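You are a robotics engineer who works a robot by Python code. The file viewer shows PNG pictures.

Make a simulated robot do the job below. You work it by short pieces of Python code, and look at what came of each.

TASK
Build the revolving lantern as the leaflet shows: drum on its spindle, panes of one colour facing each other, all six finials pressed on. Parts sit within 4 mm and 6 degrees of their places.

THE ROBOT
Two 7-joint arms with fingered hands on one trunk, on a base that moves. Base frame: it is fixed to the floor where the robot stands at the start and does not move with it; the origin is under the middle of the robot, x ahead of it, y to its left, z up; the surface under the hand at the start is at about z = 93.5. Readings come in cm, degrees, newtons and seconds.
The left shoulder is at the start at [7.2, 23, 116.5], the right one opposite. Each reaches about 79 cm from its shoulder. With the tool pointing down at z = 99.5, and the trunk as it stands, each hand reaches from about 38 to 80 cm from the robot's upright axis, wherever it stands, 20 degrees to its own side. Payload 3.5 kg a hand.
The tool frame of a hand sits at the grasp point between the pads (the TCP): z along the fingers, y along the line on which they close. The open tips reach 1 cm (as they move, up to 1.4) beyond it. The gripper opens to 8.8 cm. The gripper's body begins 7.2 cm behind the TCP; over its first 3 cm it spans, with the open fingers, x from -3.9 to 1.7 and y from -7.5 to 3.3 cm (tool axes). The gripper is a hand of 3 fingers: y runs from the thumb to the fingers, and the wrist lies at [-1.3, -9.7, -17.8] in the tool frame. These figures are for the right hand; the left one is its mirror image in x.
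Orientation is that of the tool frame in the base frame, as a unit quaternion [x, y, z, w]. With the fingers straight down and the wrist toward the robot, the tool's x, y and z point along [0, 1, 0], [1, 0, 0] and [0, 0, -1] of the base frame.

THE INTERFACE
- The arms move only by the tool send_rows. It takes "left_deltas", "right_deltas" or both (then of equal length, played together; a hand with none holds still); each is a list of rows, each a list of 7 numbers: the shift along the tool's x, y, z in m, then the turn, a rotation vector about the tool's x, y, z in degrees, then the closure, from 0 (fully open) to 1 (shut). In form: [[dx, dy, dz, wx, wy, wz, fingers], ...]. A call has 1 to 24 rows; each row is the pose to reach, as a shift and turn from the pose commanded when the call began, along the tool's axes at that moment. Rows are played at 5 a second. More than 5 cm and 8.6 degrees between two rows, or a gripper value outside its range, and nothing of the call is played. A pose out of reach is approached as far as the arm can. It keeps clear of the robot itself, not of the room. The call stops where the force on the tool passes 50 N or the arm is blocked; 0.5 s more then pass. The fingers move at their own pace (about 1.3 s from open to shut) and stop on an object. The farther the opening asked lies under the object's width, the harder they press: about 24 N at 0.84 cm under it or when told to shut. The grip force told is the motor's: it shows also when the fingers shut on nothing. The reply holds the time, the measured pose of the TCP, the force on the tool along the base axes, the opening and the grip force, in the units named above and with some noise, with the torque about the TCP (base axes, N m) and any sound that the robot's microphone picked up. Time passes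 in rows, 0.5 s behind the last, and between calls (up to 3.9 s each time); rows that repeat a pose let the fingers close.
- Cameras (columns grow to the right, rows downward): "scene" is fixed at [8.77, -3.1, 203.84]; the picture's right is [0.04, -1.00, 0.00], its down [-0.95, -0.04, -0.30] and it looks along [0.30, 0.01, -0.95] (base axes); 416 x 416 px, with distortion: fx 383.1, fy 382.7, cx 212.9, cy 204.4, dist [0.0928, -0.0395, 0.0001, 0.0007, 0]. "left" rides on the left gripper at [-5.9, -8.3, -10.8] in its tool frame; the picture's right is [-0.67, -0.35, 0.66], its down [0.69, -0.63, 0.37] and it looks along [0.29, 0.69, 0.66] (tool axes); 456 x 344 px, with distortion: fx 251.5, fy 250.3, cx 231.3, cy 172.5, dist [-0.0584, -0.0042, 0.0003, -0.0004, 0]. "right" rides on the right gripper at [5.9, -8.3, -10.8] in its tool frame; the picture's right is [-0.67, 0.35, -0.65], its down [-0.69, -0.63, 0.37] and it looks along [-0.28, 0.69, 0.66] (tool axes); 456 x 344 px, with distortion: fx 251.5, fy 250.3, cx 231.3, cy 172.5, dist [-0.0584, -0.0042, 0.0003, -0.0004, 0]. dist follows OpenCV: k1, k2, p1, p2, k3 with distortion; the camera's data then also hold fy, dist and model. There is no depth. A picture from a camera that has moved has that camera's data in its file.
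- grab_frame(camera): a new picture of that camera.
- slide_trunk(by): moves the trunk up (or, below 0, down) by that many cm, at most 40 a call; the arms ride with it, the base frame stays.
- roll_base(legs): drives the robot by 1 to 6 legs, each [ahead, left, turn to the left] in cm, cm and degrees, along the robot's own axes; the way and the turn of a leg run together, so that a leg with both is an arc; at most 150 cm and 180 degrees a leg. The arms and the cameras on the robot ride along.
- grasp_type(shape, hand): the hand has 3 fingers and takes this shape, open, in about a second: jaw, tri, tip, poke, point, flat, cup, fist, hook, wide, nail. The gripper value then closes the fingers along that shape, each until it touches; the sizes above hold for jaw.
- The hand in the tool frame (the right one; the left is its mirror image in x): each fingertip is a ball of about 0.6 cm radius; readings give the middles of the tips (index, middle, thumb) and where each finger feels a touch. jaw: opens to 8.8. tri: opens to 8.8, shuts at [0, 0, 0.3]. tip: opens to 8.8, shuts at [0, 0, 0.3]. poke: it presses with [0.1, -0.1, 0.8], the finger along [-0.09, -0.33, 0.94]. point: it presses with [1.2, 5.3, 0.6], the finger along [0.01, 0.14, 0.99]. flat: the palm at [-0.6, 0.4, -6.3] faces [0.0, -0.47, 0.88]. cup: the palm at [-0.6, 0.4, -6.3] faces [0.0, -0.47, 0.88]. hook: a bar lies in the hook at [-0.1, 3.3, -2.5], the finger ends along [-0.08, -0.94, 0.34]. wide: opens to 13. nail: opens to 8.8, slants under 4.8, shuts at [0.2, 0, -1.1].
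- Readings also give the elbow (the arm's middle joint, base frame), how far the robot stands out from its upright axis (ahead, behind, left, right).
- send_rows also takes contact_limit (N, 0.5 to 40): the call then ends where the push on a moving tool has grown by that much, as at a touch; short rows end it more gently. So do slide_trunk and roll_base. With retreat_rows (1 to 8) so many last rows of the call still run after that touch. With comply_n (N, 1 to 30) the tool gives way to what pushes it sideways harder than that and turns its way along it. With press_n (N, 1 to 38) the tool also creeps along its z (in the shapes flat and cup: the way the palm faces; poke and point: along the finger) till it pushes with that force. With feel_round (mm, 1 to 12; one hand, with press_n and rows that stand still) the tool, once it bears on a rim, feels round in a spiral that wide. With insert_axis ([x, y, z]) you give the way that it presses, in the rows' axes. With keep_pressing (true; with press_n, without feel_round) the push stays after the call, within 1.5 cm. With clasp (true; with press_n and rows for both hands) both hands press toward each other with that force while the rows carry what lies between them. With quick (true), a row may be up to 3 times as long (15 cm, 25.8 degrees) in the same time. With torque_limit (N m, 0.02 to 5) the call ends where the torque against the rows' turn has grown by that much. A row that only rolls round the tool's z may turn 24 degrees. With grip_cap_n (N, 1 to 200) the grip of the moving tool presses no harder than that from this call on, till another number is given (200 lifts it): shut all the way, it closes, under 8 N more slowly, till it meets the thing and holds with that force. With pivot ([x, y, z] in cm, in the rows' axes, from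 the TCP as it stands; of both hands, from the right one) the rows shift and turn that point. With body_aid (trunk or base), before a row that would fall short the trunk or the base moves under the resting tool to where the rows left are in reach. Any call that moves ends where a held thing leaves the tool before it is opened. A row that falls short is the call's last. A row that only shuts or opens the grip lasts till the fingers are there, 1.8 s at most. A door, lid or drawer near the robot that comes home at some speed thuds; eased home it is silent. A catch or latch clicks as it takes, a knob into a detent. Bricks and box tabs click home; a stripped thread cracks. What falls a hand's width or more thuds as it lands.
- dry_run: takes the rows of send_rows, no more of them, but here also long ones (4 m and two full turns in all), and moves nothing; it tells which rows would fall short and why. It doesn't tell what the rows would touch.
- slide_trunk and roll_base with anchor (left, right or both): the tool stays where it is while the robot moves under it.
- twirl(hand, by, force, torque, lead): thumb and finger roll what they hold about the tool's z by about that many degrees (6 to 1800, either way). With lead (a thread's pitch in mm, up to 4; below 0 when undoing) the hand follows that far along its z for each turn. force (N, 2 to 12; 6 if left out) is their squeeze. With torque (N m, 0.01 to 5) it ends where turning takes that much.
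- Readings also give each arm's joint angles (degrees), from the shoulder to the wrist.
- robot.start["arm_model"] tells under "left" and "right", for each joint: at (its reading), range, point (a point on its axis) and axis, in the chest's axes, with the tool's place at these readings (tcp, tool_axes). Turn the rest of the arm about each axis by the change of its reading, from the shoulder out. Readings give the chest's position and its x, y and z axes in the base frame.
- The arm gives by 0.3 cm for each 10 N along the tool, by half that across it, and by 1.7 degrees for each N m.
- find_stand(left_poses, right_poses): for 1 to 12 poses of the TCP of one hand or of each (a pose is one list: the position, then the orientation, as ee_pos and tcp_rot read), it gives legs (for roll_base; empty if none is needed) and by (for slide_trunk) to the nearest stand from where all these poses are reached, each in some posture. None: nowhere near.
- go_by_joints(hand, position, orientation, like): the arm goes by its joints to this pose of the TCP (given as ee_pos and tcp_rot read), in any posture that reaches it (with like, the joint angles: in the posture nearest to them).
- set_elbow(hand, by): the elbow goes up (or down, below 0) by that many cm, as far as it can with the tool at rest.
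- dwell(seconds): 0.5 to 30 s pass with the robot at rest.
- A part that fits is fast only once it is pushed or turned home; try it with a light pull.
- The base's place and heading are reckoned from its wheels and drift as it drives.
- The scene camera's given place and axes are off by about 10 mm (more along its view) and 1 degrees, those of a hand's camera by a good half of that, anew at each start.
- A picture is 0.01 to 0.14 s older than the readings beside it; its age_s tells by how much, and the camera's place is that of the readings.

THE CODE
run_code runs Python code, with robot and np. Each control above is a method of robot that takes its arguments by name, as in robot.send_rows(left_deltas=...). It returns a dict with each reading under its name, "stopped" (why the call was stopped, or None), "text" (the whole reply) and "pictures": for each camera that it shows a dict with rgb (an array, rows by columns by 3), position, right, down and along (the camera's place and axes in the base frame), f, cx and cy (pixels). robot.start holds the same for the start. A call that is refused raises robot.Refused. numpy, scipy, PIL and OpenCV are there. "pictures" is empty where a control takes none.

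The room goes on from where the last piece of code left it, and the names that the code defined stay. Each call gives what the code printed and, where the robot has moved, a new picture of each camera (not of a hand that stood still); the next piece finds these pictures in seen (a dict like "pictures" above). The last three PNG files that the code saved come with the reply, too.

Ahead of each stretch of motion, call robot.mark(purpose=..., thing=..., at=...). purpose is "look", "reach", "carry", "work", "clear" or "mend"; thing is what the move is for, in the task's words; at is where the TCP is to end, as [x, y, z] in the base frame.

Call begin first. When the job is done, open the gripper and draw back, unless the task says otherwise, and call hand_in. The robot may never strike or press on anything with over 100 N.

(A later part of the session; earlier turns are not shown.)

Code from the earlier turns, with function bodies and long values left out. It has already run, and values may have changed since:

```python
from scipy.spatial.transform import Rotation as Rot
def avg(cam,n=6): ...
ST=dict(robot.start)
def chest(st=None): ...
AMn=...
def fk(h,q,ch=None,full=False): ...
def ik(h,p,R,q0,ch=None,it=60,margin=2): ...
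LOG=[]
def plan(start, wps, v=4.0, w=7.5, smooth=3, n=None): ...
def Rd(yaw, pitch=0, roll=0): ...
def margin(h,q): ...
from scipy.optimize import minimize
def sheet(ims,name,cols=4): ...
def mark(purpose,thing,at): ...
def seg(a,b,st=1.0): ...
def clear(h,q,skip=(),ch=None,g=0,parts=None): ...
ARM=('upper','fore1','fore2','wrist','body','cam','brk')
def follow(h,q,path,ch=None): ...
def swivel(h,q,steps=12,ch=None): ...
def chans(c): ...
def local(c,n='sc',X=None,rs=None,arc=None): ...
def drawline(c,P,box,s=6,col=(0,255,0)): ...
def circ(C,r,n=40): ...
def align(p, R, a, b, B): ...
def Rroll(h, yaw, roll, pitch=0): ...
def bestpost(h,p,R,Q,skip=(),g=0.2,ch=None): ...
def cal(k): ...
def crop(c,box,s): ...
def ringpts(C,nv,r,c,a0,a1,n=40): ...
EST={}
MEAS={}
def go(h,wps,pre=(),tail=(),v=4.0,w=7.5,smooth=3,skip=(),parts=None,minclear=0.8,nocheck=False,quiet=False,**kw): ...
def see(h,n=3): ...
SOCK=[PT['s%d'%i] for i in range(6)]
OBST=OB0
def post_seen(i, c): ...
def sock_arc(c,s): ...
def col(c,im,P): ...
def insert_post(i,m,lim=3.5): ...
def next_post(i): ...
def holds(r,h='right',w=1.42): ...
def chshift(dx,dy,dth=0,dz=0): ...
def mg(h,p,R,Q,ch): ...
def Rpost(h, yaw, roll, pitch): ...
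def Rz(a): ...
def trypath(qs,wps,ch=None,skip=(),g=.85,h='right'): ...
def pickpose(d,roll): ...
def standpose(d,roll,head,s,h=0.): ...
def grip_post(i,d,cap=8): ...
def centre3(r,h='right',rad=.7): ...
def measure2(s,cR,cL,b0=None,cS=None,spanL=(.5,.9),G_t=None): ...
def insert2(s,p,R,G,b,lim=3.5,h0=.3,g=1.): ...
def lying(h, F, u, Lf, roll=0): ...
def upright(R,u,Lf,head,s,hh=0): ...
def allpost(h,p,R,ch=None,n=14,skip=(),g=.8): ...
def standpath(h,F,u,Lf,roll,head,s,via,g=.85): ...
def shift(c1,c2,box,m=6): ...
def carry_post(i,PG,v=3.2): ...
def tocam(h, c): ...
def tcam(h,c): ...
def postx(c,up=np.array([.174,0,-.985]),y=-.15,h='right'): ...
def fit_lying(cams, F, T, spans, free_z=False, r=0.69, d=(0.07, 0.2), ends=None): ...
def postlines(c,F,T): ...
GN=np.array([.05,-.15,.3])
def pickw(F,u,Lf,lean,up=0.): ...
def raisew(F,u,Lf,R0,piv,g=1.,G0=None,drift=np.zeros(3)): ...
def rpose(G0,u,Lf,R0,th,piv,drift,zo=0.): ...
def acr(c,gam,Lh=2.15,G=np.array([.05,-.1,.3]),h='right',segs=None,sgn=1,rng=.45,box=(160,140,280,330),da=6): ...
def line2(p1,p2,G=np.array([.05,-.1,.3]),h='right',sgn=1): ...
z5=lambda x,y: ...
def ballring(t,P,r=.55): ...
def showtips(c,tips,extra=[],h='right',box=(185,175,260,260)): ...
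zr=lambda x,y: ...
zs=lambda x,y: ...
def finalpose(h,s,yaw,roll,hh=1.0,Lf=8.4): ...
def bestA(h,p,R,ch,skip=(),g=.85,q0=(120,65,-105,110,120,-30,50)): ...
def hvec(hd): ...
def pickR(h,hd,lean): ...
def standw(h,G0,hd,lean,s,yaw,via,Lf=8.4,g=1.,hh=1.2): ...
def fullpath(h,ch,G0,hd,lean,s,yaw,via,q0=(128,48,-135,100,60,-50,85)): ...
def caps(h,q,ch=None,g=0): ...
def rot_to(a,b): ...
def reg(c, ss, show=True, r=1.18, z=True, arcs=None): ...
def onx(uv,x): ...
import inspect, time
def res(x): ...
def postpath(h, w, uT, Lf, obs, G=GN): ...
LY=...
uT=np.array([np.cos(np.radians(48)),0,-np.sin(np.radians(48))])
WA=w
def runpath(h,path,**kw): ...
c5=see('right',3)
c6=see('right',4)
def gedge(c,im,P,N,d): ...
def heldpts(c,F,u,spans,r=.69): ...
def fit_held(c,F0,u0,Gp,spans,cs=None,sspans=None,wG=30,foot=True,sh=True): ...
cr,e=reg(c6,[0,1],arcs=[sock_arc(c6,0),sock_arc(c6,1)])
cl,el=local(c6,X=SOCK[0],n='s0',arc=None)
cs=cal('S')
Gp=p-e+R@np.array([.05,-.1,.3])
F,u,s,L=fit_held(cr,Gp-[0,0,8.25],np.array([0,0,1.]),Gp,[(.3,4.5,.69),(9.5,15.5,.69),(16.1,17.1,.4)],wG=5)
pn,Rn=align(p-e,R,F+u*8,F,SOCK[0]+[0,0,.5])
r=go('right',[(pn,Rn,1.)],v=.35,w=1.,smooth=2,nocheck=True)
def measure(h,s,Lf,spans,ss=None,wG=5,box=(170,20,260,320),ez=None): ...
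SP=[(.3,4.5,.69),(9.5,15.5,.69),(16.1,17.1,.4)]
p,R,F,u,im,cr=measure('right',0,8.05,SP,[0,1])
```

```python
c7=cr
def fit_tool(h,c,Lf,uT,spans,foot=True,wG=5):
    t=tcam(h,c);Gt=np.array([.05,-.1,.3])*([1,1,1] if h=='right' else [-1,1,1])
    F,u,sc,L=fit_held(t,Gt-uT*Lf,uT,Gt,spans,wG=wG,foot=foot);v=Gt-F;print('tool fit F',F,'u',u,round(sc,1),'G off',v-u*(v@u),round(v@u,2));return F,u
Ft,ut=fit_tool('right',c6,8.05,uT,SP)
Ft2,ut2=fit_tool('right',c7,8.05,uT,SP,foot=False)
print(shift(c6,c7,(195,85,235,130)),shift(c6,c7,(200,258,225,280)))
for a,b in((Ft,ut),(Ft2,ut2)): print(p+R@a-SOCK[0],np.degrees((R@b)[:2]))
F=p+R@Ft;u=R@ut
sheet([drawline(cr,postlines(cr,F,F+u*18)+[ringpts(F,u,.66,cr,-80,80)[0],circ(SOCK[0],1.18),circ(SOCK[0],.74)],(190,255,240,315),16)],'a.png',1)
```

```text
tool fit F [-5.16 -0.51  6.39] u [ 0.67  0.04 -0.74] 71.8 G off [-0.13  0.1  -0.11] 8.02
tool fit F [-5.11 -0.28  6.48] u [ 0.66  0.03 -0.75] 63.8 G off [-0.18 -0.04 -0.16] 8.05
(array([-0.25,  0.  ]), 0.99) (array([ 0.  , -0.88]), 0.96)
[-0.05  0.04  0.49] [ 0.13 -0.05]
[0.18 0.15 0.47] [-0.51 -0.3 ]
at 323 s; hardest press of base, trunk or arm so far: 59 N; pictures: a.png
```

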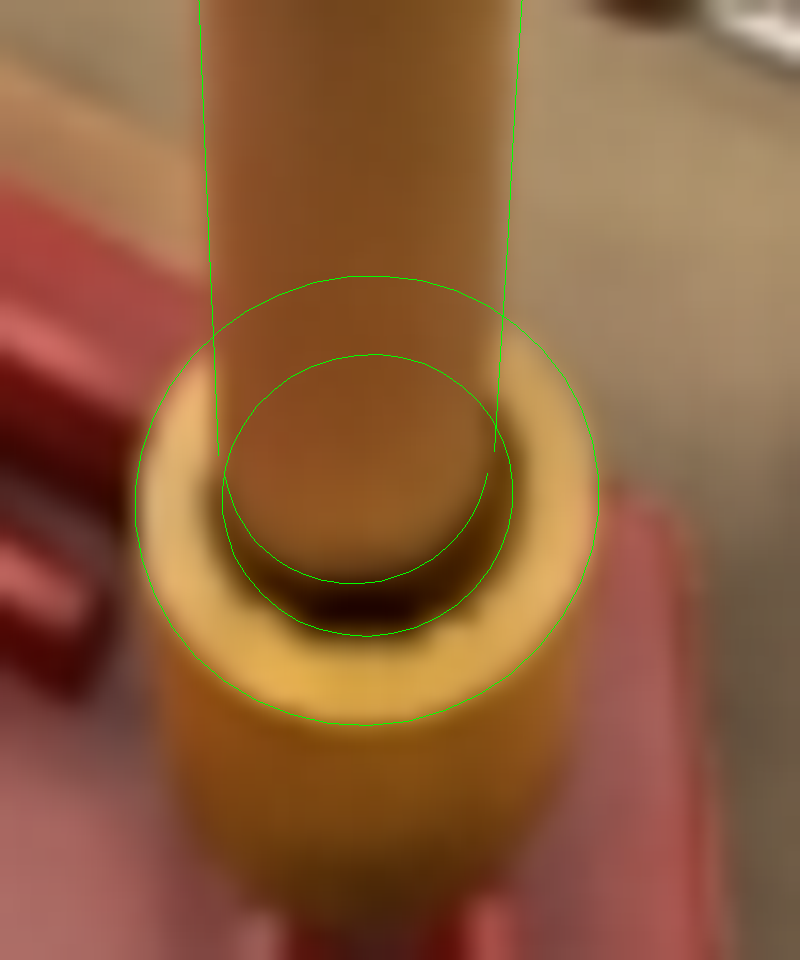

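```python
EST['right']=(p,R);d=np.r_[(SOCK[0]-F)[:2]*.8,0];print(d)
mark('work','post',p-[0,0,3.35])
r=go('right',[(p+d-[0,0,.25],R,1.,.2),(p+d-[0,0,1.1],R,1.,.25),(p+d-[0,0,2.9],R,1.,.45),(p+d-[0,0,3.8],R,1.,.2)],smooth=1,nocheck=True,contact_limit=2.5)
c8=see('right',3);print(MEAS['right'][0])
sheet([crop(c7,(150,20,280,340),4),crop(c8,(150,20,280,340),4)],'a.png',2)
```

```text
[ 0.04 -0.03  0.  ]
 t 325.7 stop: stopped in row 9 (right hand): the force on the tool changed by as much as  | at [ 53.48  -3.5  105.37] err [ 0.12 -0.19  1.64] F [-0.2, -4.1, 0.8] open 0.77 gf 5.1 touch [[0.32, 0.18, 0.41], None, [0.26, -0.36, 0.36]]
[ 53.47  -3.49 105.37]
at 326 s; hardest press of base, trunk or arm so far: 59 N; pictures: scene, right, a.png
```

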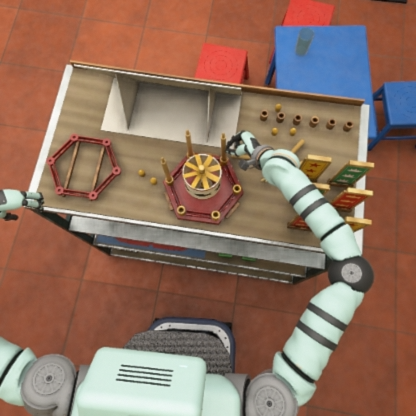

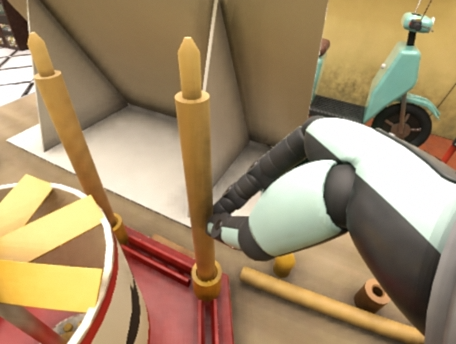

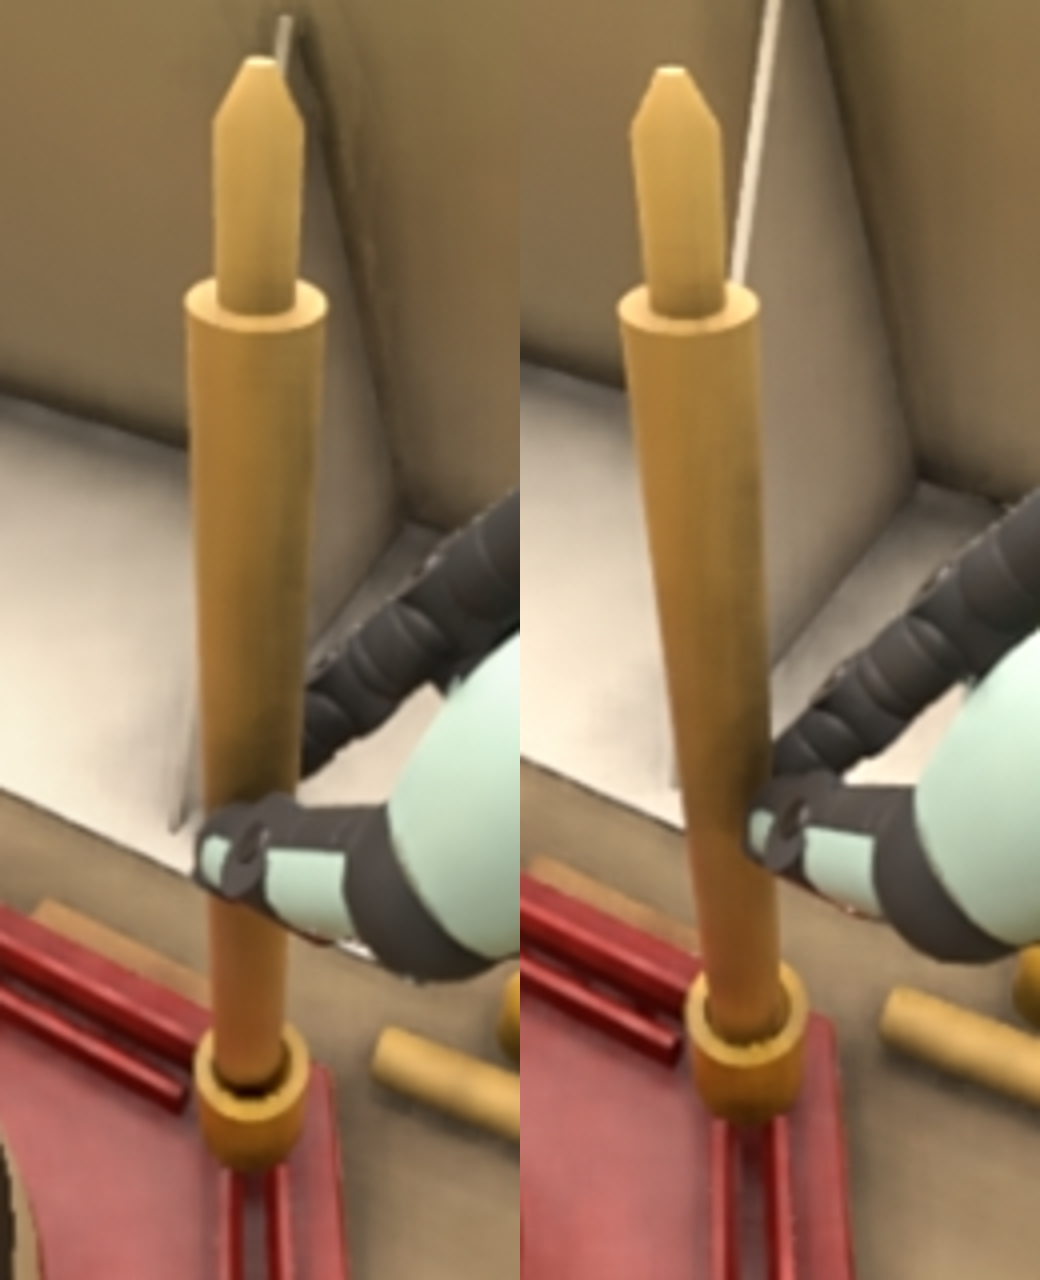

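```python
p,R=EST['right']
mark('clear','post',p)
r=go('right',[(p,R,.9)],tail=(.8,.72,.68,.68),smooth=1,nocheck=True)
c9=see('right',4);cr,e=reg(c9,[0,1],arcs=[sock_arc(c9,0),sock_arc(c9,1)]);p,R=MEAS['right']
F,u,sc,L=fit_held(cr,SOCK[0]-[0,0,2.],np.array([0,0,1.]),SOCK[0],[(4,6.,.69),(10,15.5,.69),(16.1,17.1,.4)],wG=50,foot=False)
print(F-SOCK[0],np.degrees(u[:2]))
sheet([drawline(cr,L+[circ(SOCK[0],1.18),circ(SOCK[0],.74)],(150,20,280,340),4)],'a.png',2)
```

```text
t 330.0 stop: - | at [ 53.38  -3.59 105.56] err [-0.11  0.01  0.16] F [0.2, 0.1, -0.9] open 2.94 gf 0.1 touch None
  reg [ 0.03  0.19 -0.03] 19.8
[ 0.13 -0.05 -2.42] [-0.91 -0.14]
at 330 s; hardest press of base, trunk or arm so far: 59 N; pictures: scene, right, a.png
```

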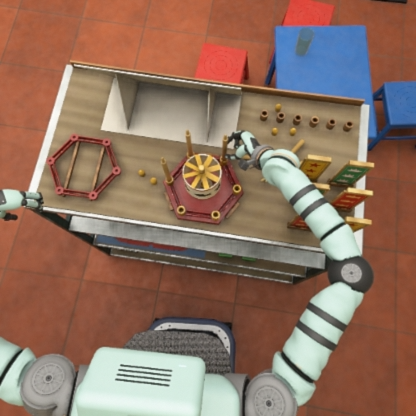

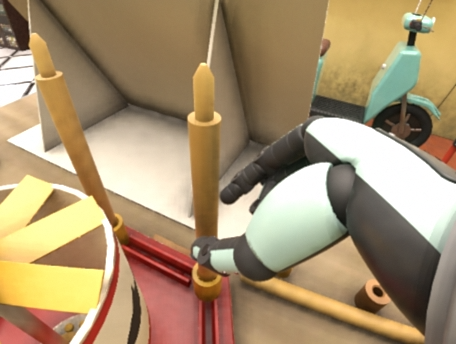

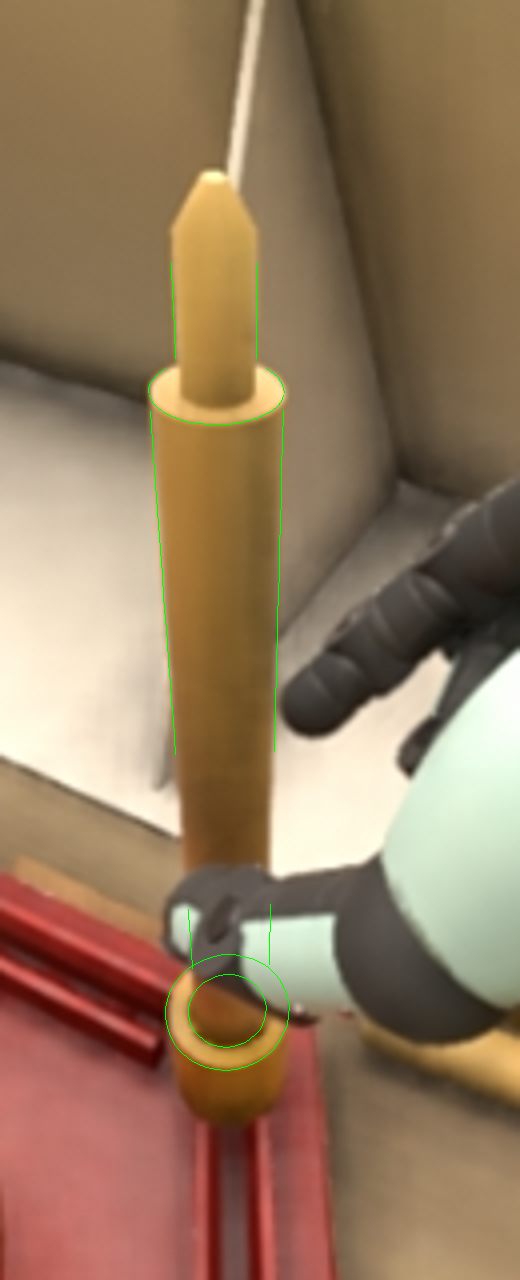

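```python
def seated(c,s,d=2.85): F=SOCK[s]-[0,0,d];u=np.array([0,0,1.]);return postlines(c,F,F+u*18.05)+[circ(F+u*15.75,.69),circ(F+u*18.05,.15)]
F1,u1,sc,L=fit_held(cr,SOCK[1]-[0,0,2.8],np.array([0,0,1.]),SOCK[1],[(4,9.,.69),(10,15.5,.69),(16.1,17.1,.4)],wG=50,foot=False);print(F1-SOCK[1],np.degrees(u1[:2]))
cs=cal('S');cs['rgb']=avg('scene',6)['rgb']
sheet([drawline(cr,seated(cr,0)+seated(cr,1),(10,20,240,150),5),drawline(cs,seated(cs,0)+seated(cs,1)+seated(cs,2),(150,120,240,190),12)],'a.png',1)
```

```text
[ 0.04  0.15 -2.27] [-1.85 -2.61]
at 330 s; hardest press of base, trunk or arm so far: 59 N; pictures: a.png
```

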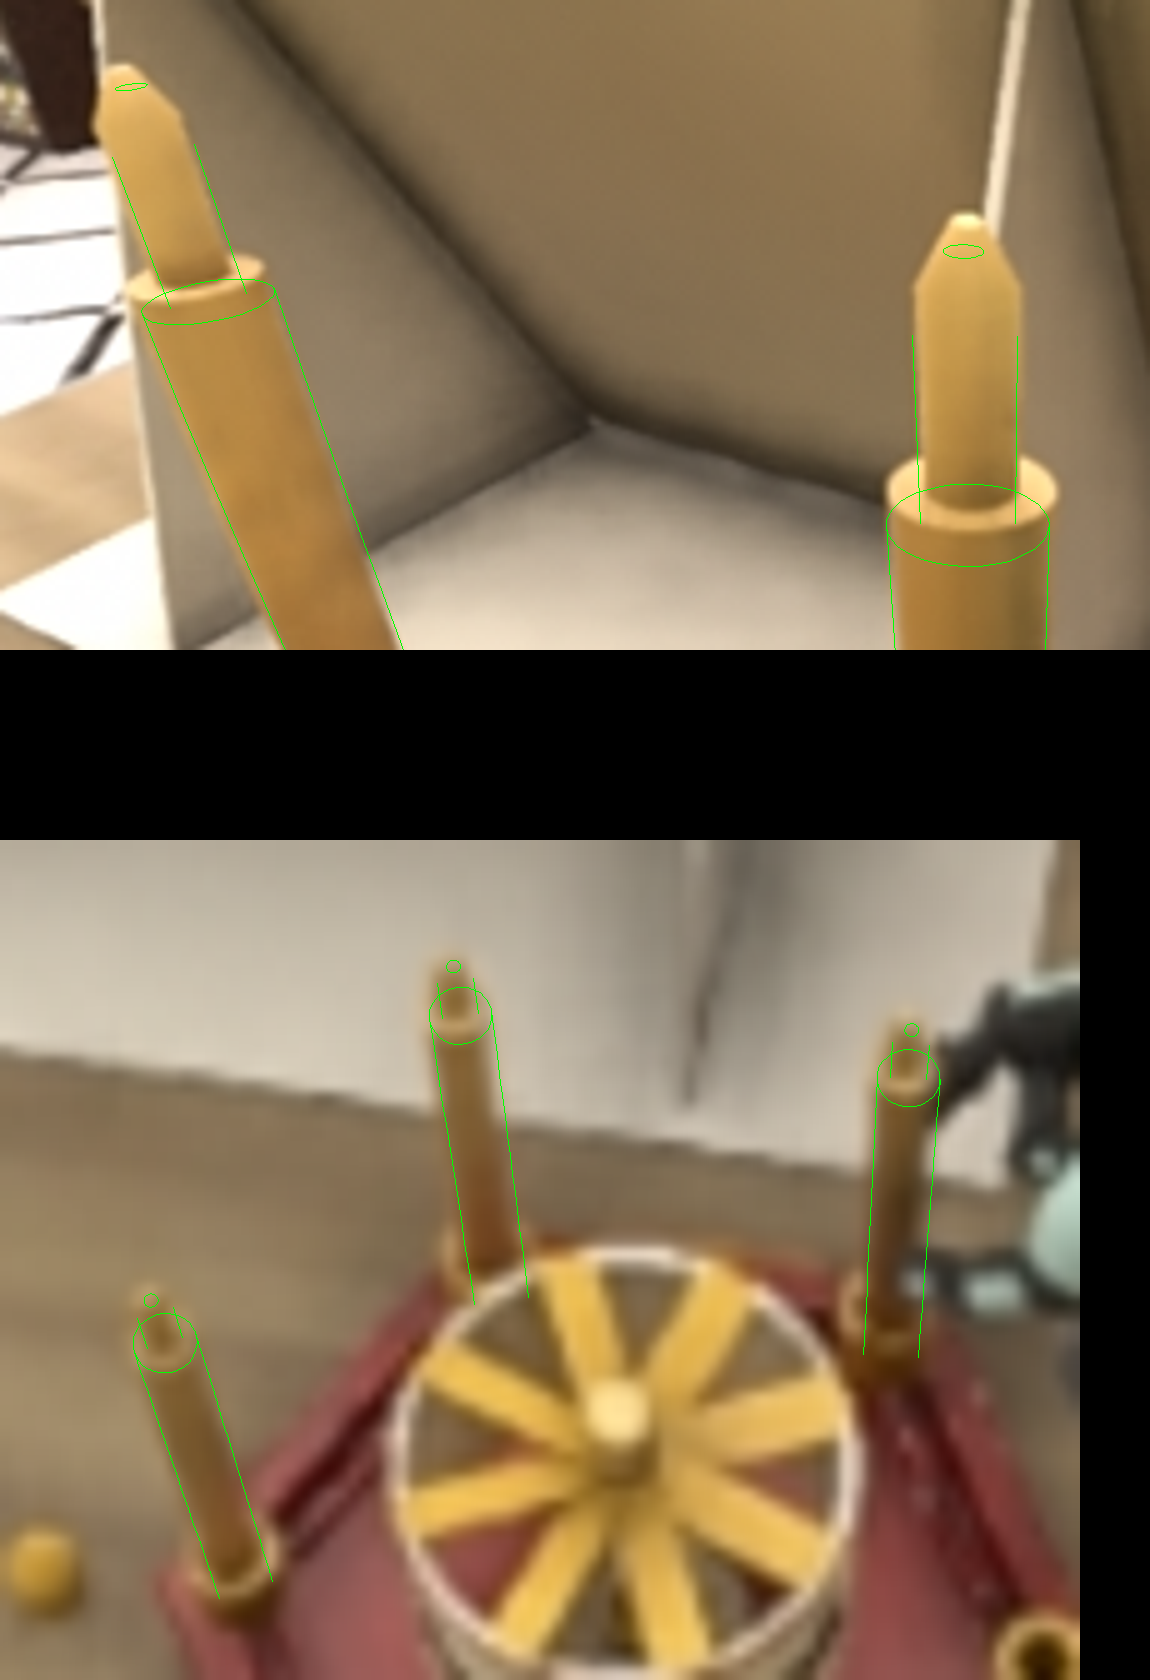

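```python
OBST['q0']=seg(SOCK[0],SOCK[0]+[0,0,15.5])
print(ST['right_joint angles'],ST['left_joint angles'],ARM)
S=OBST['stand'];print(S[(S[:,1]<-4)].round(0)[::4].tolist())
```

```text
[99.9, 57.9, -87.9, 74.1, 121.6, -32.8, 51.6] [76.2, 88.5, -21.2, 94.1, 162.3, -118.5, 18.3] ('upper', 'fore1', 'fore2', 'wrist', 'body', 'cam', 'brk')
[[78.0, -7.0, 95.0], [78.0, -7.0, 96.0], [77.0, -7.0, 97.0], [76.0, -7.0, 98.0], [76.0, -7.0, 99.0], [75.0, -7.0, 100.0], [74.0, -6.0, 101.0], [74.0, -5.0, 103.0], [72.0, -7.0, 105.0], [72.0, -6.0, 106.0], [71.0, -5.0, 107.0], [69.0, -6.0, 109.0], [69.0, -5.0, 111.0], [68.0, -4.0, 112.0], [67.0, -6.0, 114.0], [66.0, -5.0, 115.0], [66.0, -4.0, 116.0], [64.0, -6.0, 119.0], [63.0, -6.0, 121.0]]
at 330 s; hardest press of base, trunk or arm so far: 59 N; pictures: none, as the robot has not moved
```

```python
cs=cal('S');cs['rgb']=avg('scene',6)['rgb']
B=(np.array([56.2,-5.,95.15]),np.array([55.55,-23.07,95.15]));C=(np.array([56.75,-30.3,95.15]),np.array([48.5,-14.3,95.15]));D=(np.array([62.4,-26.4,95.2]),np.array([47.5,-15.8,96.6]))
c5r,e5=reg(c5,[0,5]);print(e5)
sheet([drawline(c5r,postlines(c5r,*B)+postlines(c5r,*C)+postlines(c5r,*D),(150,90,300,330),5),drawline(cr,postlines(cr,*B),(230,240,440,344),5)],'a.png',2)
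q=np.array(ST['right_joint angles'])
for yaw,pit,roll in [(-2,0,0),(-2,0,10),(-2,0,-10),(-2,8,0),(-2,0,20)]:
    R=Rroll('right',yaw,roll,pit);p=np.array([55.9,-13.3,95.15])-R@GN
    b=bestpost('right',p,R,q,skip=('table','hs'),g=.75);print(yaw,pit,roll,b[0],b[1].round(),b[2],b[3])
    for st,hd in [((42,-13.5),-160),((44,-14),-150),((44,-15),-160),((43,-15),-170),((43,-13),-140)]:
        R2=Rz(hd+92)@R;p2=np.r_[st,95.15]-R2@GN;b=bestpost('right',p2,R2,q,skip=('table',),g=.75)
        if b and pit==0: print('    ',st,hd,b[0],b[1].round(),b[2],b[3])
```

```text
reg [-0.15  0.28  0.02] 35.4
[-0.15  0.28  0.02]
-2 0 0 2.3 [ 117.   39. -136.   60.  127.  -33.   47.] (np.float64(2.3), 'cam', 'drum') 11
     (42, -13.5) -160 -1.4 [ 133.   33. -145.   88.  129.  -72.  149.] (np.float64(-1.4), 'cam', 'drum') 2
     (44, -14) -150 -1.3 [ 132.   35. -145.   87.  122.  -66.  139.] (np.float64(-1.3), 'cam', 'drum') 2
     (44, -15) -160 -0.2 [ 130.   34. -145.   83.  129.  -73.  145.] (np.float64(-0.2), 'cam', 'drum') 2
     (43, -15) -170 0.6 [ 127.   36. -139.   81.  133.  -85.  156.] (np.float64(0.6), 'cam', 'drum') 8
     (43, -13) -140 -1.0 [ 134.   37. -145.   94.  113.  -60.  136.] (np.float64(-1.0), 'cam', 'drum') 2
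-2 0 10 0.5 [ 118.   39. -145.   60.  159.  -24.   22.] (np.float64(0.6), 'fore2', 'G1') 2
     (42, -13.5) -160 -0.9 [ 135.   37. -145.   97.  114.  -65.  162.] (np.float64(-0.9), 'cam', 'drum') 2
     (44, -14) -150 -0.3 [ 133.   39. -145.   96.  107.  -59.  153.] (np.float64(-0.3), 'cam', 'drum') 2
     (44, -15) -160 0.2 [ 132.   38. -145.   92.  115.  -65.  158.] (np.float64(0.2), 'cam', 'drum') 2
     (43, -15) -170 0.5 [ 132.   35. -145.   90.  123.  -71.  165.] (np.float64(0.5), 'cam', 'drum') 2
     (43, -13) -140 0.4 [ 135.   42. -145.  101.   97.  -54.  150.] (np.float64(0.4), 'cam', 'drum') 2
-2 0 -10 1.0 [ 119.   34. -142.   58.  124.  -38.   53.] (np.float64(1.0), 'cam', 'drum') 5
     (42, -13.5) -160 -0.9 [ 130.   29. -145.   78.  141.  -83.  139.] (np.float64(-0.9), 'cam', 'drum') 2
     (44, -14) -150 -0.9 [ 129.   30. -145.   77.  134.  -77.  129.] (np.float64(-0.9), 'cam', 'drum') 2
     (44, -15) -160 0.6 [ 125.   32. -141.   72.  138.  -87.  137.] (np.float64(0.6), 'cam', 'drum') 6
     (43, -15) -170 0.8 [ 125.   30. -143.   69.  147.  -92.  144.] (np.float64(0.8), 'wrist', 'drum') 4
     (43, -13) -140 -1.1 [ 132.   32. -145.   85.  125.  -69.  126.] (np.float64(-1.1), 'cam', 'drum') 2
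-2 8 0 2.2 [ 119.   42. -138.   70.   96.  -24.   74.] (np.float64(2.2), 'fore2', 'R1') 9
-2 0 20 -2.8 [ 112.   46. -133.   59.  162.  -25.   15.] (np.float64(-2.8), 'fore2', 'G1') 2
     (44, -14) -150 1.5 [  77.   57.  -63.  104.   83. -117.  165.] (np.float64(1.5), 'cam', 'drum') 7
     (43, -13) -140 2.7 [ 112.   62. -112.  109.   80.  -78.  161.] (np.float64(2.7), 'cam', 'drum') 11
at 330 s; hardest press of base, trunk or arm so far: 59 N; pictures: none, as the robot has not moved
```

```python
sheet([drawline(c5r,postlines(c5r,*B)+postlines(c5r,*C)+postlines(c5r,*D),(150,90,300,330),5),drawline(cr,postlines(cr,*B),(230,240,440,344),4)],'a.png',2)
print(AMn['right']['rng'].round(),AMn['left']['rng'].round())
def postfree(G,hd,obs):
    P=np.r_[G,95.15]+hvec(hd)*np.linspace(-8.25,9.8,19)[:,None]
    return min((round(np.linalg.norm((P[:,None]-O[None])[...,:2],axis=2).min(),1),n) for n,O in obs.items())
ob={k:OBST[k] for k in('base','Y1','G1','R1','edge')};ob.update(C=LY['C'],D=LY['D'])
cand=[]
t0=time.time()
for hd in(-115,-125,-135,-145,-155):
    for G in[(x,y) for x in(37.5,39,41,43) for y in(-13.5,-15,-16.5)]:
        fr=postfree(G,hd,ob)
        if fr[0]<1.7: continue
        R2=Rroll('right',hd+90,0);p2=np.r_[G,95.15]-R2@GN;b=bestpost('right',p2,R2,q,skip=('table',),g=.75)
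        if b is None or b[0]<1.2: continue
        cand.append((G,hd));print(G,hd,fr,b[0],b[1].round(),b[2],b[3])
print(time.time()-t0)
```

```text
[[ -66.  170.]
 [ -23.  147.]
 [-147.  147.]
 [   2.  144.]
 [-164.  164.]
 [-164.  164.]
 [-172.  172.]] [[ -66.  170.]
 [ -23.  147.]
 [-147.  147.]
 [   2.  144.]
 [-164.  164.]
 [-164.  164.]
 [-172.  172.]]
(43, -16.5) -125 (np.float64(2.4), 'base') 3.4 [ 123.   57. -127.  100.   92.  -68.  127.] (np.float64(3.4), 'cam', 'drum') 20
(37.5, -16.5) -135 (np.float64(1.8), 'base') 3.1 [ 127.   59. -129.  112.   96.  -77.  146.] (np.float64(2.7), 'fing', 'G1') 18
(39, -15) -145 (np.float64(2.0), 'base') 1.7 [ 132.   47. -138.  104.  107.  -73.  150.] (np.float64(1.7), 'cam', 'drum') 9
(39, -16.5) -145 (np.float64(2.4), 'edge') 2.8 [ 127.   53. -131.  105.  104.  -80.  150.] (np.float64(1.9), 'fing', 'G1') 16
2.9727284908294678
at 330 s; hardest press of base, trunk or arm so far: 59 N; pictures: a.png
```

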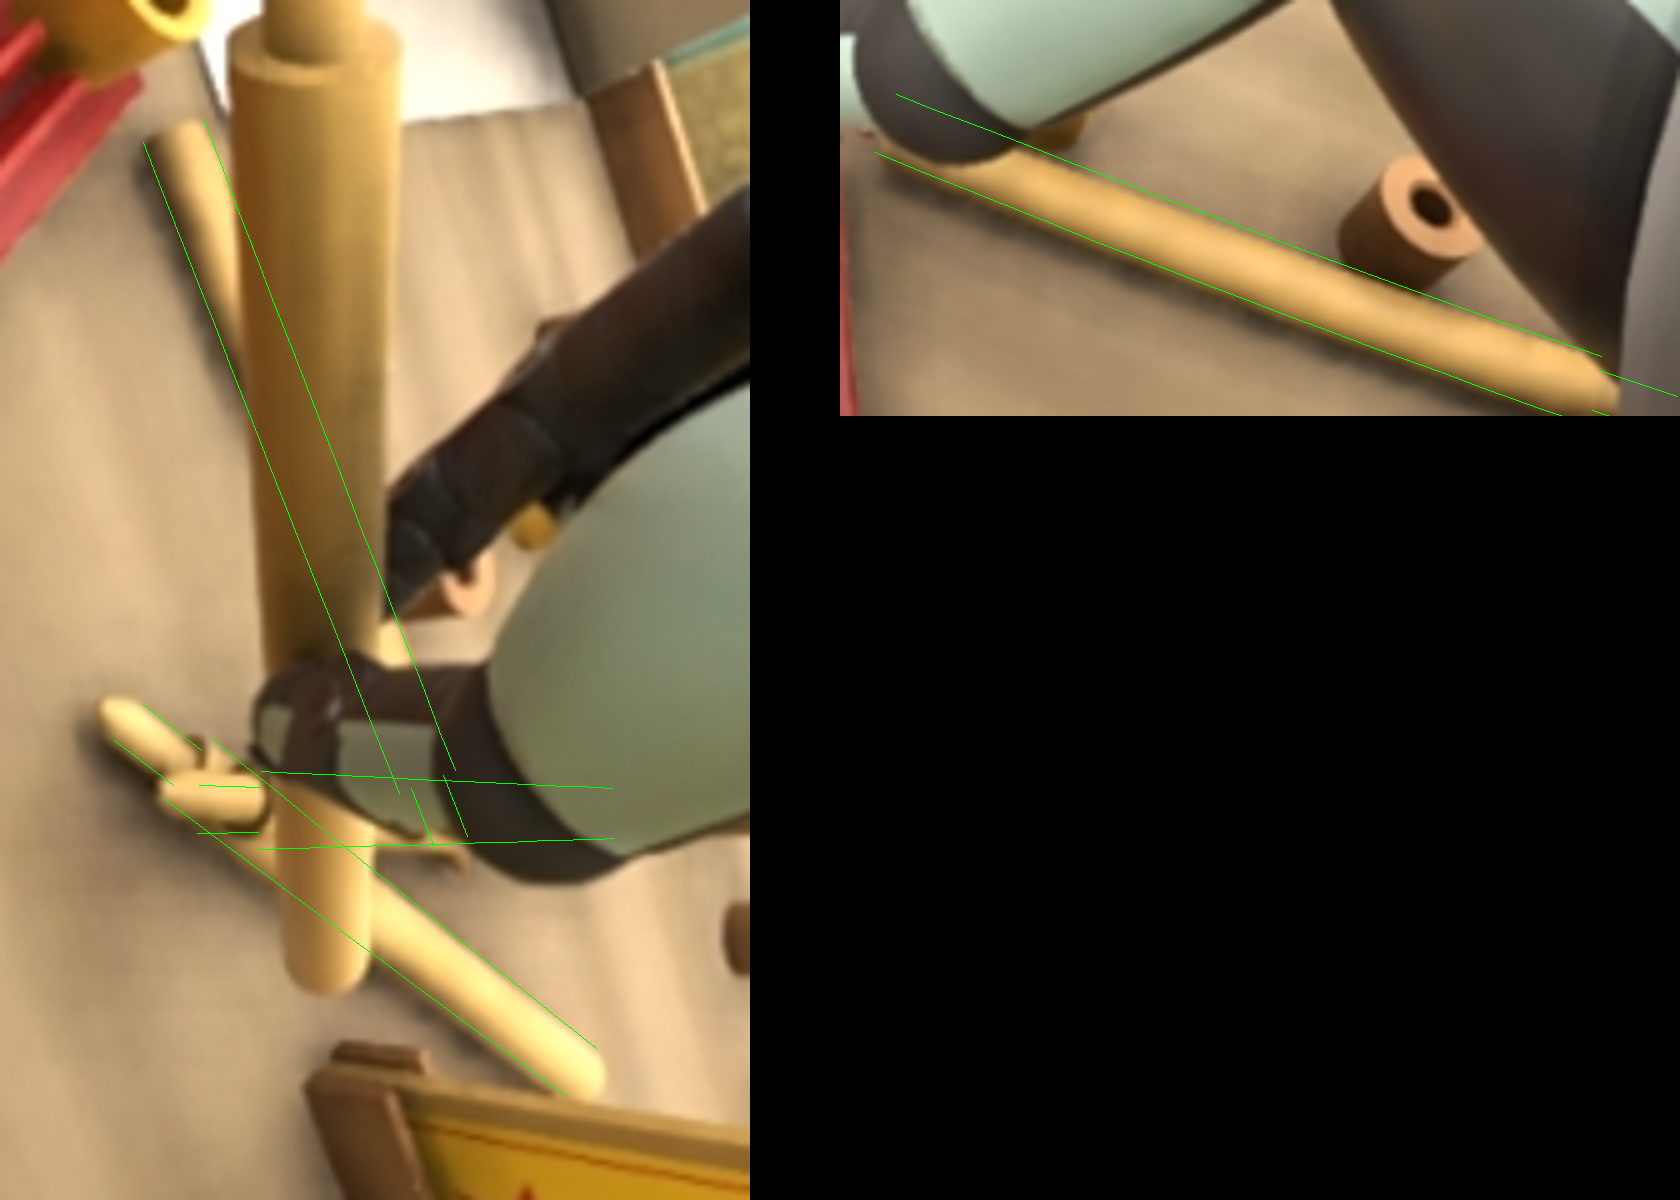

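```python
t0=time.time()
for G,hd in cand:
    for lean in(45,30):
        R=pickR('left',hd,lean);p=np.r_[G,95.15]-R@GN
        o=allpost('left',p,R,n=6,skip=('table',))
        print(G,hd,lean,[(a,b.tolist(),c[1:],d) for a,b,c,d in o[:2]])
print(time.time()-t0)
for yaw in(0,30,60,90):
    for roll in(-90,):
        p,R=finalpose('right',3,yaw,roll)
        o=allpost('right',p,R,n=8)
        print('R s3',yaw,roll,R[2,0].round(2),[(a,b.tolist(),c[1:],d) for a,b,c,d in o[:2]])
```

```text
(43, -16.5) -125 45 []
(43, -16.5) -125 30 []
(37.5, -16.5) -135 45 []
(37.5, -16.5) -135 30 [(np.float64(1.8), [119.0, -15.0, -99.0, 39.0, 92.0, -69.0, 56.0], ('body', 'R1'), 8), (np.float64(1.8), [121.0, -16.0, -103.0, 39.0, -120.0, 67.0, -161.0], ('body', 'R1'), 7)]
(39, -15) -145 45 [(np.float64(2.9), [115.0, -11.0, -98.0, 50.0, 74.0, -72.0, 55.0], ('body', 'R1'), 12), (np.float64(2.7), [119.0, -12.0, -104.0, 50.0, -138.0, 68.0, -161.0], ('body', 'R1'), 11)]
(39, -15) -145 30 [(np.float64(3.7), [124.0, -8.0, -111.0, 51.0, 97.0, -51.0, 49.0], ('body', 'R1'), 15), (np.float64(3.6), [125.0, -8.0, -113.0, 51.0, -108.0, 50.0, -157.0], ('body', 'R1'), 15)]
(39, -16.5) -145 45 [(np.float64(1.4), [120.0, -17.0, -107.0, 42.0, 84.0, -65.0, 52.0], ('body', 'R1'), 6)]
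(39, -16.5) -145 30 [(np.float64(2.2), [128.0, -14.0, -120.0, 43.0, -93.0, 46.0, -162.0], ('body', 'R1'), 9), (np.float64(2.2), [119.0, -11.0, -101.0, 44.0, 92.0, -58.0, 46.0], ('body', 'R1'), 12)]
5.91034460067749
R s3 0 -90 -1.0 [(np.float64(2.6), [132.0, -11.0, -129.0, 55.0, -153.0, 140.0, 162.0], ('cam', 'edge'), 10), (np.float64(1.0), [77.0, -19.0, -34.0, 55.0, 4.0, -159.0, 49.0], ('cam', 'edge'), 4)]
R s3 30 -90 -1.0 [(np.float64(5.3), [69.0, -1.0, -53.0, 93.0, 11.0, -143.0, 29.0], ('fore1', 'edge'), 21), (np.float64(4.9), [66.0, -3.0, -50.0, 93.0, 78.0, 137.0, 98.0], ('fore1', 'edge'), 20)]
R s3 60 -90 -1.0 [(np.float64(6.5), [49.0, 3.0, -43.0, 118.0, -7.0, -96.0, -16.0], ('cam', 'edge'), 26), (np.float64(0.7), [166.0, -8.0, -144.0, 117.0, -160.0, 78.0, -110.0], ('cam', 'edge'), 3)]
R s3 90 -90 -1.0 [(np.float64(3.8), [133.0, 39.0, -130.0, 129.0, 9.0, -86.0, 85.0], ('cam', 'edge'), 15)]
at 330 s; hardest press of base, trunk or arm so far: 59 N; pictures: none, as the robot has not moved
```

```python
for r in LOG:
    t=r.get('right_touch')
    if t and t[0] and t[2] and r.get('right_shape')=='tip' and r['time']>200:
        R=Rot.from_quat(r['right_tcp_rot']).as_matrix();f=np.array(r['right_fingertips']);tm=(np.array(t[0])+t[2])/2;fm=(f[0]+f[2])/2
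        print(r['time'],'roll %.0f'%np.degrees(np.arcsin(R[2,0])),'z',r['right_ee_pos'][2],'touch',tm[[0,2]].round(2),'d',(tm-fm)[[0,2]].round(2),'op',r['right_opening'],'gf',r['right_grip_force'],'Fz',r['right_force'][2])
```

```text
215.2 roll 10 z 109.01 touch [0.07 0.24] d [ 0.12 -0.02] op 1.01 gf 6.6 Fz -0.1
216.3 roll 10 z 110.18 touch [0.08 0.24] d [ 0.12 -0.02] op 0.96 gf 6.8 Fz -0.3
223.4 roll 10 z 108.85 touch [-0.03  0.18] d [-0.12 -0.08] op 1.38 gf 4.8 Fz -0.2
224.9 roll 10 z 108.58 touch [-0.06  0.24] d [-0.14 -0.01] op 1.16 gf 5.8 Fz 2.6
226.2 roll 20 z 108.7 touch [0.02 0.26] d [-0.11  0.01] op 1.09 gf 4.6 Fz 0.7
227.7 roll 20 z 108.24 touch [-0.22  0.16] d [-0.3  -0.03] op 1.01 gf 5.1 Fz 1.7
254.2 roll -34 z 95.6 touch [0.14 0.4 ] d [0.07 0.17] op 1.28 gf 3.1 Fz 1.8
255.4 roll -34 z 95.36 touch [0.11 0.44] d [0.04 0.2 ] op 1.11 gf 3.1 Fz 4.2
257.9 roll -34 z 98.29 touch [0.12 0.35] d [0.04 0.02] op 0.92 gf 4.8 Fz 0.4
259.5 roll -34 z 100.98 touch [0.05 0.36] d [-0.    0.03] op 0.75 gf 6.6 Fz 0.0
262.6 roll -8 z 105.61 touch [0.15 0.29] d [0.11 0.  ] op 0.87 gf 10.5 Fz -0.2
284.4 roll -0 z 97.02 touch [0.03 0.4 ] d [-0.02  0.15] op 1.09 gf 7.0 Fz 0.9
292.6 roll -38 z 96.44 touch [0.03 0.33] d [0.01 0.13] op 1.3 gf 6.6 Fz -1.1
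294.9 roll -38 z 96.81 touch [0.08 0.33] d [0.05 0.14] op 1.33 gf 2.6 Fz 0.2
296.4 roll -38 z 96.82 touch [0.1  0.33] d [-0.04  0.05] op 0.85 gf 3.2 Fz -0.6
298.0 roll -38 z 95.62 touch [0.06 0.28] d [-0.06  0.  ] op 0.86 gf 3.3 Fz 1.8
304.3 roll -48 z 95.44 touch [0.06 0.3 ] d [-0.02  0.03] op 1.13 gf 3.3 Fz 1.2
305.4 roll -48 z 95.5 touch [0.07 0.36] d [0.05 0.12] op 1.13 gf 3.6 Fz 3.5
308.3 roll -48 z 95.52 touch [0.04 0.26] d [0.06 0.04] op 1.02 gf 9.9 Fz 4.4
310.4 roll -48 z 97.13 touch [0.12 0.32] d [0.06 0.08] op 0.95 gf 9.9 Fz -0.9
314.7 roll -14 z 103.56 touch [0.08 0.29] d [ 0.12 -0.02] op 1.04 gf 9.5 Fz -0.5
318.4 roll 17 z 107.61 touch [0.11 0.32] d [0.12 0.04] op 0.92 gf 10.2 Fz 0.2
321.9 roll 42 z 108.55 touch [0.11 0.31] d [0.12 0.03] op 0.93 gf 10.2 Fz -0.3
323.3 roll 42 z 107.6 touch [0.1 0.3] d [0.01 0.02] op 0.93 gf 9.6 Fz 0.0
325.7 roll 42 z 105.44 touch [0.29 0.38] d [0.24 0.22] op 0.77 gf 5.1 Fz 0.8
at 330 s; hardest press of base, trunk or arm so far: 59 N; pictures: none, as the robot has not moved
```

```python
uD=(D[1]-D[0]);uD/=np.linalg.norm(uD);print(uD,np.linalg.norm(D[1]-D[0]))
for Lf in(7.4,9.4):
  for lean in(0,15,30,45):
    R=pickR('right',144.5,lean);p=D[0]+uD*Lf-R@GN
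    o=allpost('right',p,R,n=5,skip=('table',),g=.75)
    print('D',Lf,lean,[(a,b.tolist(),c[1:],d) for a,b,c,d in o[:2]])
for yaw in(-10,15,40,65):
    for roll in(45,70):
        p,R=finalpose('right',3,yaw,roll,hh=-1.3)
        b=bestA('right',p,R,None,skip=('s3',),g=.75,q0=(100,55,-85,95,90,-60,50));print('s3',yaw,roll,b)
```

```text
[-0.81  0.58  0.08] 18.339302058693505
D 7.4 0 []
D 7.4 15 [(np.float64(-4.5), [98.0, 52.0, -104.0, 42.0, -50.0, 53.0, 99.0], ('wrist', 'Y1'), 40), (np.float64(-4.5), [110.0, 44.0, -145.0, 41.0, -154.0, -50.0, -73.0], ('wrist', 'Y1'), 2)]
D 7.4 30 [(np.float64(-3.9), [80.0, 1.0, 66.0, 64.0, 136.0, 98.0, 53.0], ('fore2', 'G1'), 24), (np.float64(-3.9), [62.0, 36.0, -8.0, 63.0, 72.0, -81.0, -33.0], ('fore2', 'R1'), 59)]
D 7.4 45 [(np.float64(-4.4), [115.0, 55.0, -136.0, 77.0, -162.0, 7.0, -124.0], ('wrist', 'G1'), 2), (np.float64(-4.4), [97.0, 64.0, -102.0, 77.0, -125.0, 22.0, 170.0], ('wrist', 'G1'), 2)]
D 9.4 0 []
D 9.4 15 [(np.float64(-4.0), [80.0, 9.0, 58.0, 53.0, 29.0, -111.0, -47.0], ('fore2', 'G1'), 32), (np.float64(-4.0), [69.0, 39.0, -14.0, 52.0, 88.0, -89.0, -26.0], ('fore2', 'R1'), 50)]
D 9.4 30 [(np.float64(-3.8), [65.0, 10.0, 33.0, 71.0, 43.0, -103.0, -45.0], ('fore2', 'G1'), 33), (np.float64(-3.9), [79.0, 61.0, -66.0, 71.0, 96.0, -49.0, -23.0], ('fore2', 'R1'), 68)]
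D 9.4 45 [(np.float64(-2.9), [56.0, 7.0, 27.0, 82.0, 38.0, -90.0, -54.0], ('wrist', 'G1'), 30), (np.float64(-3.9), [81.0, 65.0, -75.0, 83.0, -135.0, 38.0, 158.0], ('fore2', 'R1'), 14)]
s3 -10 45 (-2, array([ 132.,   54., -119.,  119.,   46.,  -36.,  170.]), (np.float64(-1.4), 'fing', 'drum'))
s3 -10 70 (1, array([ 83.,  62., -75., 123.,  25., -44., 170.]), (np.float64(-0.8), 'fing', 'drum'))
s3 15 45 (-2, array([ 126.,   58., -117.,  107.,  115.,   -6.,   64.]), (np.float64(-1.5), 'fing', 'drum'))
s3 15 70 (3, array([ 90.,  63., -83., 106., 153.,  -6.,  19.]), (np.float64(-0.3), 'fing', 'drum'))
s3 40 45 (1, array([105.,  55., -91.,  88., 162., -43.,  12.]), (np.float64(-0.7), 'body', 'drum'))
s3 40 70 (-8, array([ 78.,  48., -60.,  80., 162., -57.,  21.]), (np.float64(-3.0), 'body', 'drum'))
s3 65 45 (0, array([ 91.,  37., -61.,  61., 162., -91.,  15.]), (np.float64(-1.1), 'body', 'drum'))
s3 65 70 (-11, array([  79.,   21.,  -30.,   43.,  162., -117.,   37.]), (np.float64(-3.7), 'wrist', 'drum'))
at 330 s; hardest press of base, trunk or arm so far: 59 N; pictures: none, as the robot has not moved
```

```python
def gpose(h,x,G=GN): R=Rroll(h,x[3],x[4],x[5] if len(x)>5 else 0);return np.array(x[:3],float)-R@G,R
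def Rr(yaw,roll,pitch=0): return Rd(yaw,pitch,roll*SR)
SR=1 if Rd(0,0,20)[2,0]>0 else -1
def gp(x): R=Rr(x[3],x[4],x[5]);return np.array(x[:3],float)-R@GN,R
def evalpath(h,q,X,uT,Lf,obs,ns=5,skip=(),pskip=(),g=.85,verbose=False,ch=None):
    X=np.array(X,float);out=[];L=0
    O=np.concatenate([v for k,v in obs.items() if k not in pskip]) if uT is not None else None
    for a,b in zip(X[:-1],X[1:]):
        L+=max(np.linalg.norm((b-a)[:3])/.7,np.linalg.norm((b-a)[3:])/2.2)
        for t in np.linspace(0,1,ns+1)[1:]:
            x=a+(b-a)*t;p,R=gp(x);q2,e=ik(h,p,R,q,ch);dq=np.abs(q2-q).max()/max(np.linalg.norm((b-a)[:3])/ns/.7,np.linalg.norm((b-a)[3:])/ns/2.2,.5);q=q2
            cl=clear(h,q,skip,ch,g);dp=9
            if uT is not None:
                u=R@uT;v=O-x[:3];s=np.clip(v@u,-Lf,18.05-Lf);dp=np.linalg.norm(v-s[:,None]*u,axis=1).min()-.7
                dp=min(dp,min(x[2]-u[2]*Lf,x[2]+u[2]*(18.05-Lf))-95.15+.5)
            out.append((cl[0],dp,margin(h,q),e,dq))
            if verbose: print(x.round(1),cl,'post %.1f mg %.0f e %.2f dq %.1f'%out[-1][1:],q.round())
    return np.array(out),L,q
def optpath(h,q,X,free,uT,Lf,obs,iters=300,tgt=(3.,2.2,18),sig=(1.5,1.5,1.5,8,8,5),seed=0,wl=.01,**kw):
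    X=np.array(X,float);free=np.array(free,float);rng=np.random.default_rng(seed)
    def cost(X):
        o,L,_=evalpath(h,q,X,uT,Lf,obs,**kw)
        return np.sum(np.clip(tgt[0]-o[:,0],0,None)**2+np.clip(tgt[1]-o[:,1],0,None)**2+(np.clip(tgt[2]-o[:,2],0,None)/6)**2+30*np.clip(o[:,3]-.05,0,None)+np.clip(o[:,4]-6,0,None)**2/10)+wl*L
    c=cost(X)
    for i in range(iters):
        Y=X+rng.normal(0,1,X.shape)*np.array(sig)*free*(rng.random((len(X),1))<.5)*(1 if i<iters/2 else .4)*rng.random();cy=cost(Y)
        if cy<c:X,c=Y,cy
    return X,c
obs={**OBST,'C':LY['C'],'D':LY['D'],'f0':seg(np.array([58.19,-8.4,95]),np.array([58.19,-8.4,97.7]))}
uB=np.array([-1.,0,0])
p0,R0=gp([55.9,-13.6,95.15,-2,0,0]);q=np.array(ST['right_joint angles'])
f=follow('right',q,plan((*EST['right'],.7),[(p0+[0,0,8],R0,.7),(p0,R0,.7)]));qB=f[-1][0];print(qB.round(),clear('right',qB,('table','hs'),g=.75),margin('right',qB))
for a in swivel('right',qB,6): print(a.round(),clear('right',a,('table','hs'),g=.75,parts=ARM),round(margin('right',a)),fk('right',a,full=True)[2][3].round())
```

```text
[ 104.   47. -106.   60.  103.  -49.   57.] (np.float64(-0.1), 'fore2', 'R1') 40.61628774726755
[ 119.   36. -145.   60.  140.  -29.   39.] (np.float64(2.6), 'cam', 'drum') 2 [ 21. -19. 126.]
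[ 119.   37. -143.   60.  137.  -30.   41.] (np.float64(2.6), 'cam', 'drum') 4 [ 21. -20. 125.]
[ 117.   39. -137.   60.  129.  -33.   46.] (np.float64(2.6), 'cam', 'drum') 10 [ 21. -21. 125.]
[ 115.   42. -130.   60.  121.  -36.   50.] (np.float64(2.4), 'fore2', 'R1') 17 [ 21. -22. 124.]
[ 112.   44. -123.   60.  115.  -40.   53.] (np.float64(1.6), 'fore2', 'R1') 24 [ 21. -23. 123.]
[ 108.   46. -115.   60.  109.  -45.   56.] (np.float64(0.8), 'fore2', 'R1') 32 [ 21. -24. 122.]
[ 104.   47. -106.   60.  103.  -49.   57.] (np.float64(-0.1), 'fore2', 'R1') 41 [ 21. -25. 121.]
[100.  48. -98.  60.  98. -54.  59.] (np.float64(-1.0), 'fore2', 'R1') 49 [ 21. -26. 119.]
[ 96.  48. -89.  60.  94. -59.  59.] (np.float64(-1.9), 'fore2', 'R1') 58 [ 21. -27. 117.]
[ 92.  48. -79.  60.  90. -64.  59.] (np.float64(-2.9), 'fore2', 'R1') 58 [ 20. -27. 116.]
[ 88.  47. -70.  60.  85. -69.  59.] (np.float64(-3.7), 'fore2', 'R1') 58 [ 20. -27. 114.]
[ 84.  45. -61.  60.  81. -74.  58.] (np.float64(-3.7), 'fore2', 'R1') 58 [ 20. -27. 112.]
[ 80.  43. -52.  60.  77. -78.  57.] (np.float64(-3.6), 'fore2', 'R1') 58 [ 20. -26. 110.]
at 330 s; hardest press of base, trunk or arm so far: 59 N; pictures: none, as the robot has not moved
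```

```python
print(chest()[0],[ (r['time'],r.get('chest_position',r.get('chest'))) for r in LOG[-1:]], [k for k in ST if 'chest' in k or 'trunk' in k])
for dz in(0,6,12):
  ch=chshift(0,0,0,dz)
  for pit in(-5,0,5):
    p0,R0=gp([55.9,-13.6,95.15,-2,0,pit]);q1,e=ik('right',p0,R0,qB,ch)
    print(dz,pit,round(e,2),[(int(a[2]),clear('right',a,('table','hs'),ch,g=.75,parts=ARM)[0].item(),clear('right',a,('table','hs'),ch,g=.75,parts=ARM)[1]) for a in swivel('right',q1,4,ch)],int(q1[3]))
```

```text
[-13.23   8.36 113.65] [(330.0, None)] ['trunk travel left (down, up)', 'chest position', 'chest axes', 'hardest press of base, trunk or arm so far']
0 -5 0.01 [(-134, 2.8, 'cam'), (-127, 2.6, 'fore2'), (-120, 1.9, 'fore2'), (-111, 1.1, 'fore2'), (-103, 0.2, 'fore2'), (-94, -0.7, 'fore2'), (-85, -1.6, 'fore2'), (-76, -2.5, 'fore2'), (-67, -3.3, 'fore2')] 52
0 0 0.02 [(-137, 2.6, 'cam'), (-130, 2.4, 'fore2'), (-122, 1.6, 'fore2'), (-114, 0.8, 'fore2'), (-106, -0.1, 'fore2'), (-97, -1.0, 'fore2'), (-88, -1.9, 'fore2'), (-79, -2.9, 'fore2'), (-70, -3.7, 'fore2')] 60
0 5 0.01 [(-141, 2.8, 'cam'), (-135, 2.1, 'fore2'), (-127, 1.4, 'fore2'), (-118, 0.5, 'fore2'), (-110, -0.4, 'fore2'), (-101, -1.3, 'fore2'), (-92, -2.2, 'fore2'), (-82, -3.1, 'fore2'), (-73, -3.8, 'fore2')] 66
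6 -5 0.0 [(-135, 2.8, 'cam'), (-128, 2.8, 'cam'), (-120, 2.7, 'fore2'), (-112, 2.3, 'fore2'), (-104, 1.5, 'fore2'), (-95, 0.7, 'fore2'), (-86, -0.2, 'fore2'), (-77, -1.1, 'fore2'), (-68, -2.0, 'fore2')] 49
6 0 0.01 [(-138, 2.6, 'cam'), (-132, 2.6, 'cam'), (-124, 2.6, 'fore2'), (-116, 2.0, 'fore2'), (-108, 1.2, 'fore2'), (-99, 0.3, 'fore2'), (-90, -0.6, 'fore2'), (-81, -1.6, 'fore2'), (-71, -2.5, 'fore2')] 57
6 5 0.0 [(-145, 2.8, 'cam'), (-138, 2.8, 'cam'), (-130, 2.5, 'fore2'), (-121, 1.7, 'fore2'), (-112, 0.8, 'fore2'), (-103, -0.1, 'fore2'), (-94, -1.0, 'fore2'), (-84, -2.0, 'fore2'), (-75, -2.8, 'fore2')] 64
12 -5 0.01 [(-134, 2.8, 'cam'), (-127, 2.8, 'cam'), (-120, 2.8, 'cam'), (-112, 2.8, 'cam'), (-104, 2.5, 'fore2'), (-95, 1.8, 'fore2'), (-86, 1.1, 'fore2'), (-77, 0.3, 'fore2'), (-68, -0.4, 'fore2')] 43
12 0 0.01 [(-139, 2.6, 'cam'), (-133, 2.6, 'cam'), (-126, 2.6, 'cam'), (-117, 2.6, 'fore2'), (-109, 2.3, 'fore2'), (-100, 1.5, 'fore2'), (-91, 0.6, 'fore2'), (-81, -0.2, 'fore2'), (-72, -1.1, 'fore2')] 51
12 5 0.0 [(-145, 2.8, 'cam'), (-140, 2.8, 'cam'), (-132, 2.8, 'cam'), (-123, 2.6, 'fore2'), (-113, 1.8, 'fore2'), (-104, 0.9, 'fore2'), (-95, 0.1, 'fore2'), (-85, -0.8, 'fore2'), (-76, -1.6, 'fore2')] 58
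at 330 s; hardest press of base, trunk or arm so far: 59 N; pictures: none, as the robot has not moved
```

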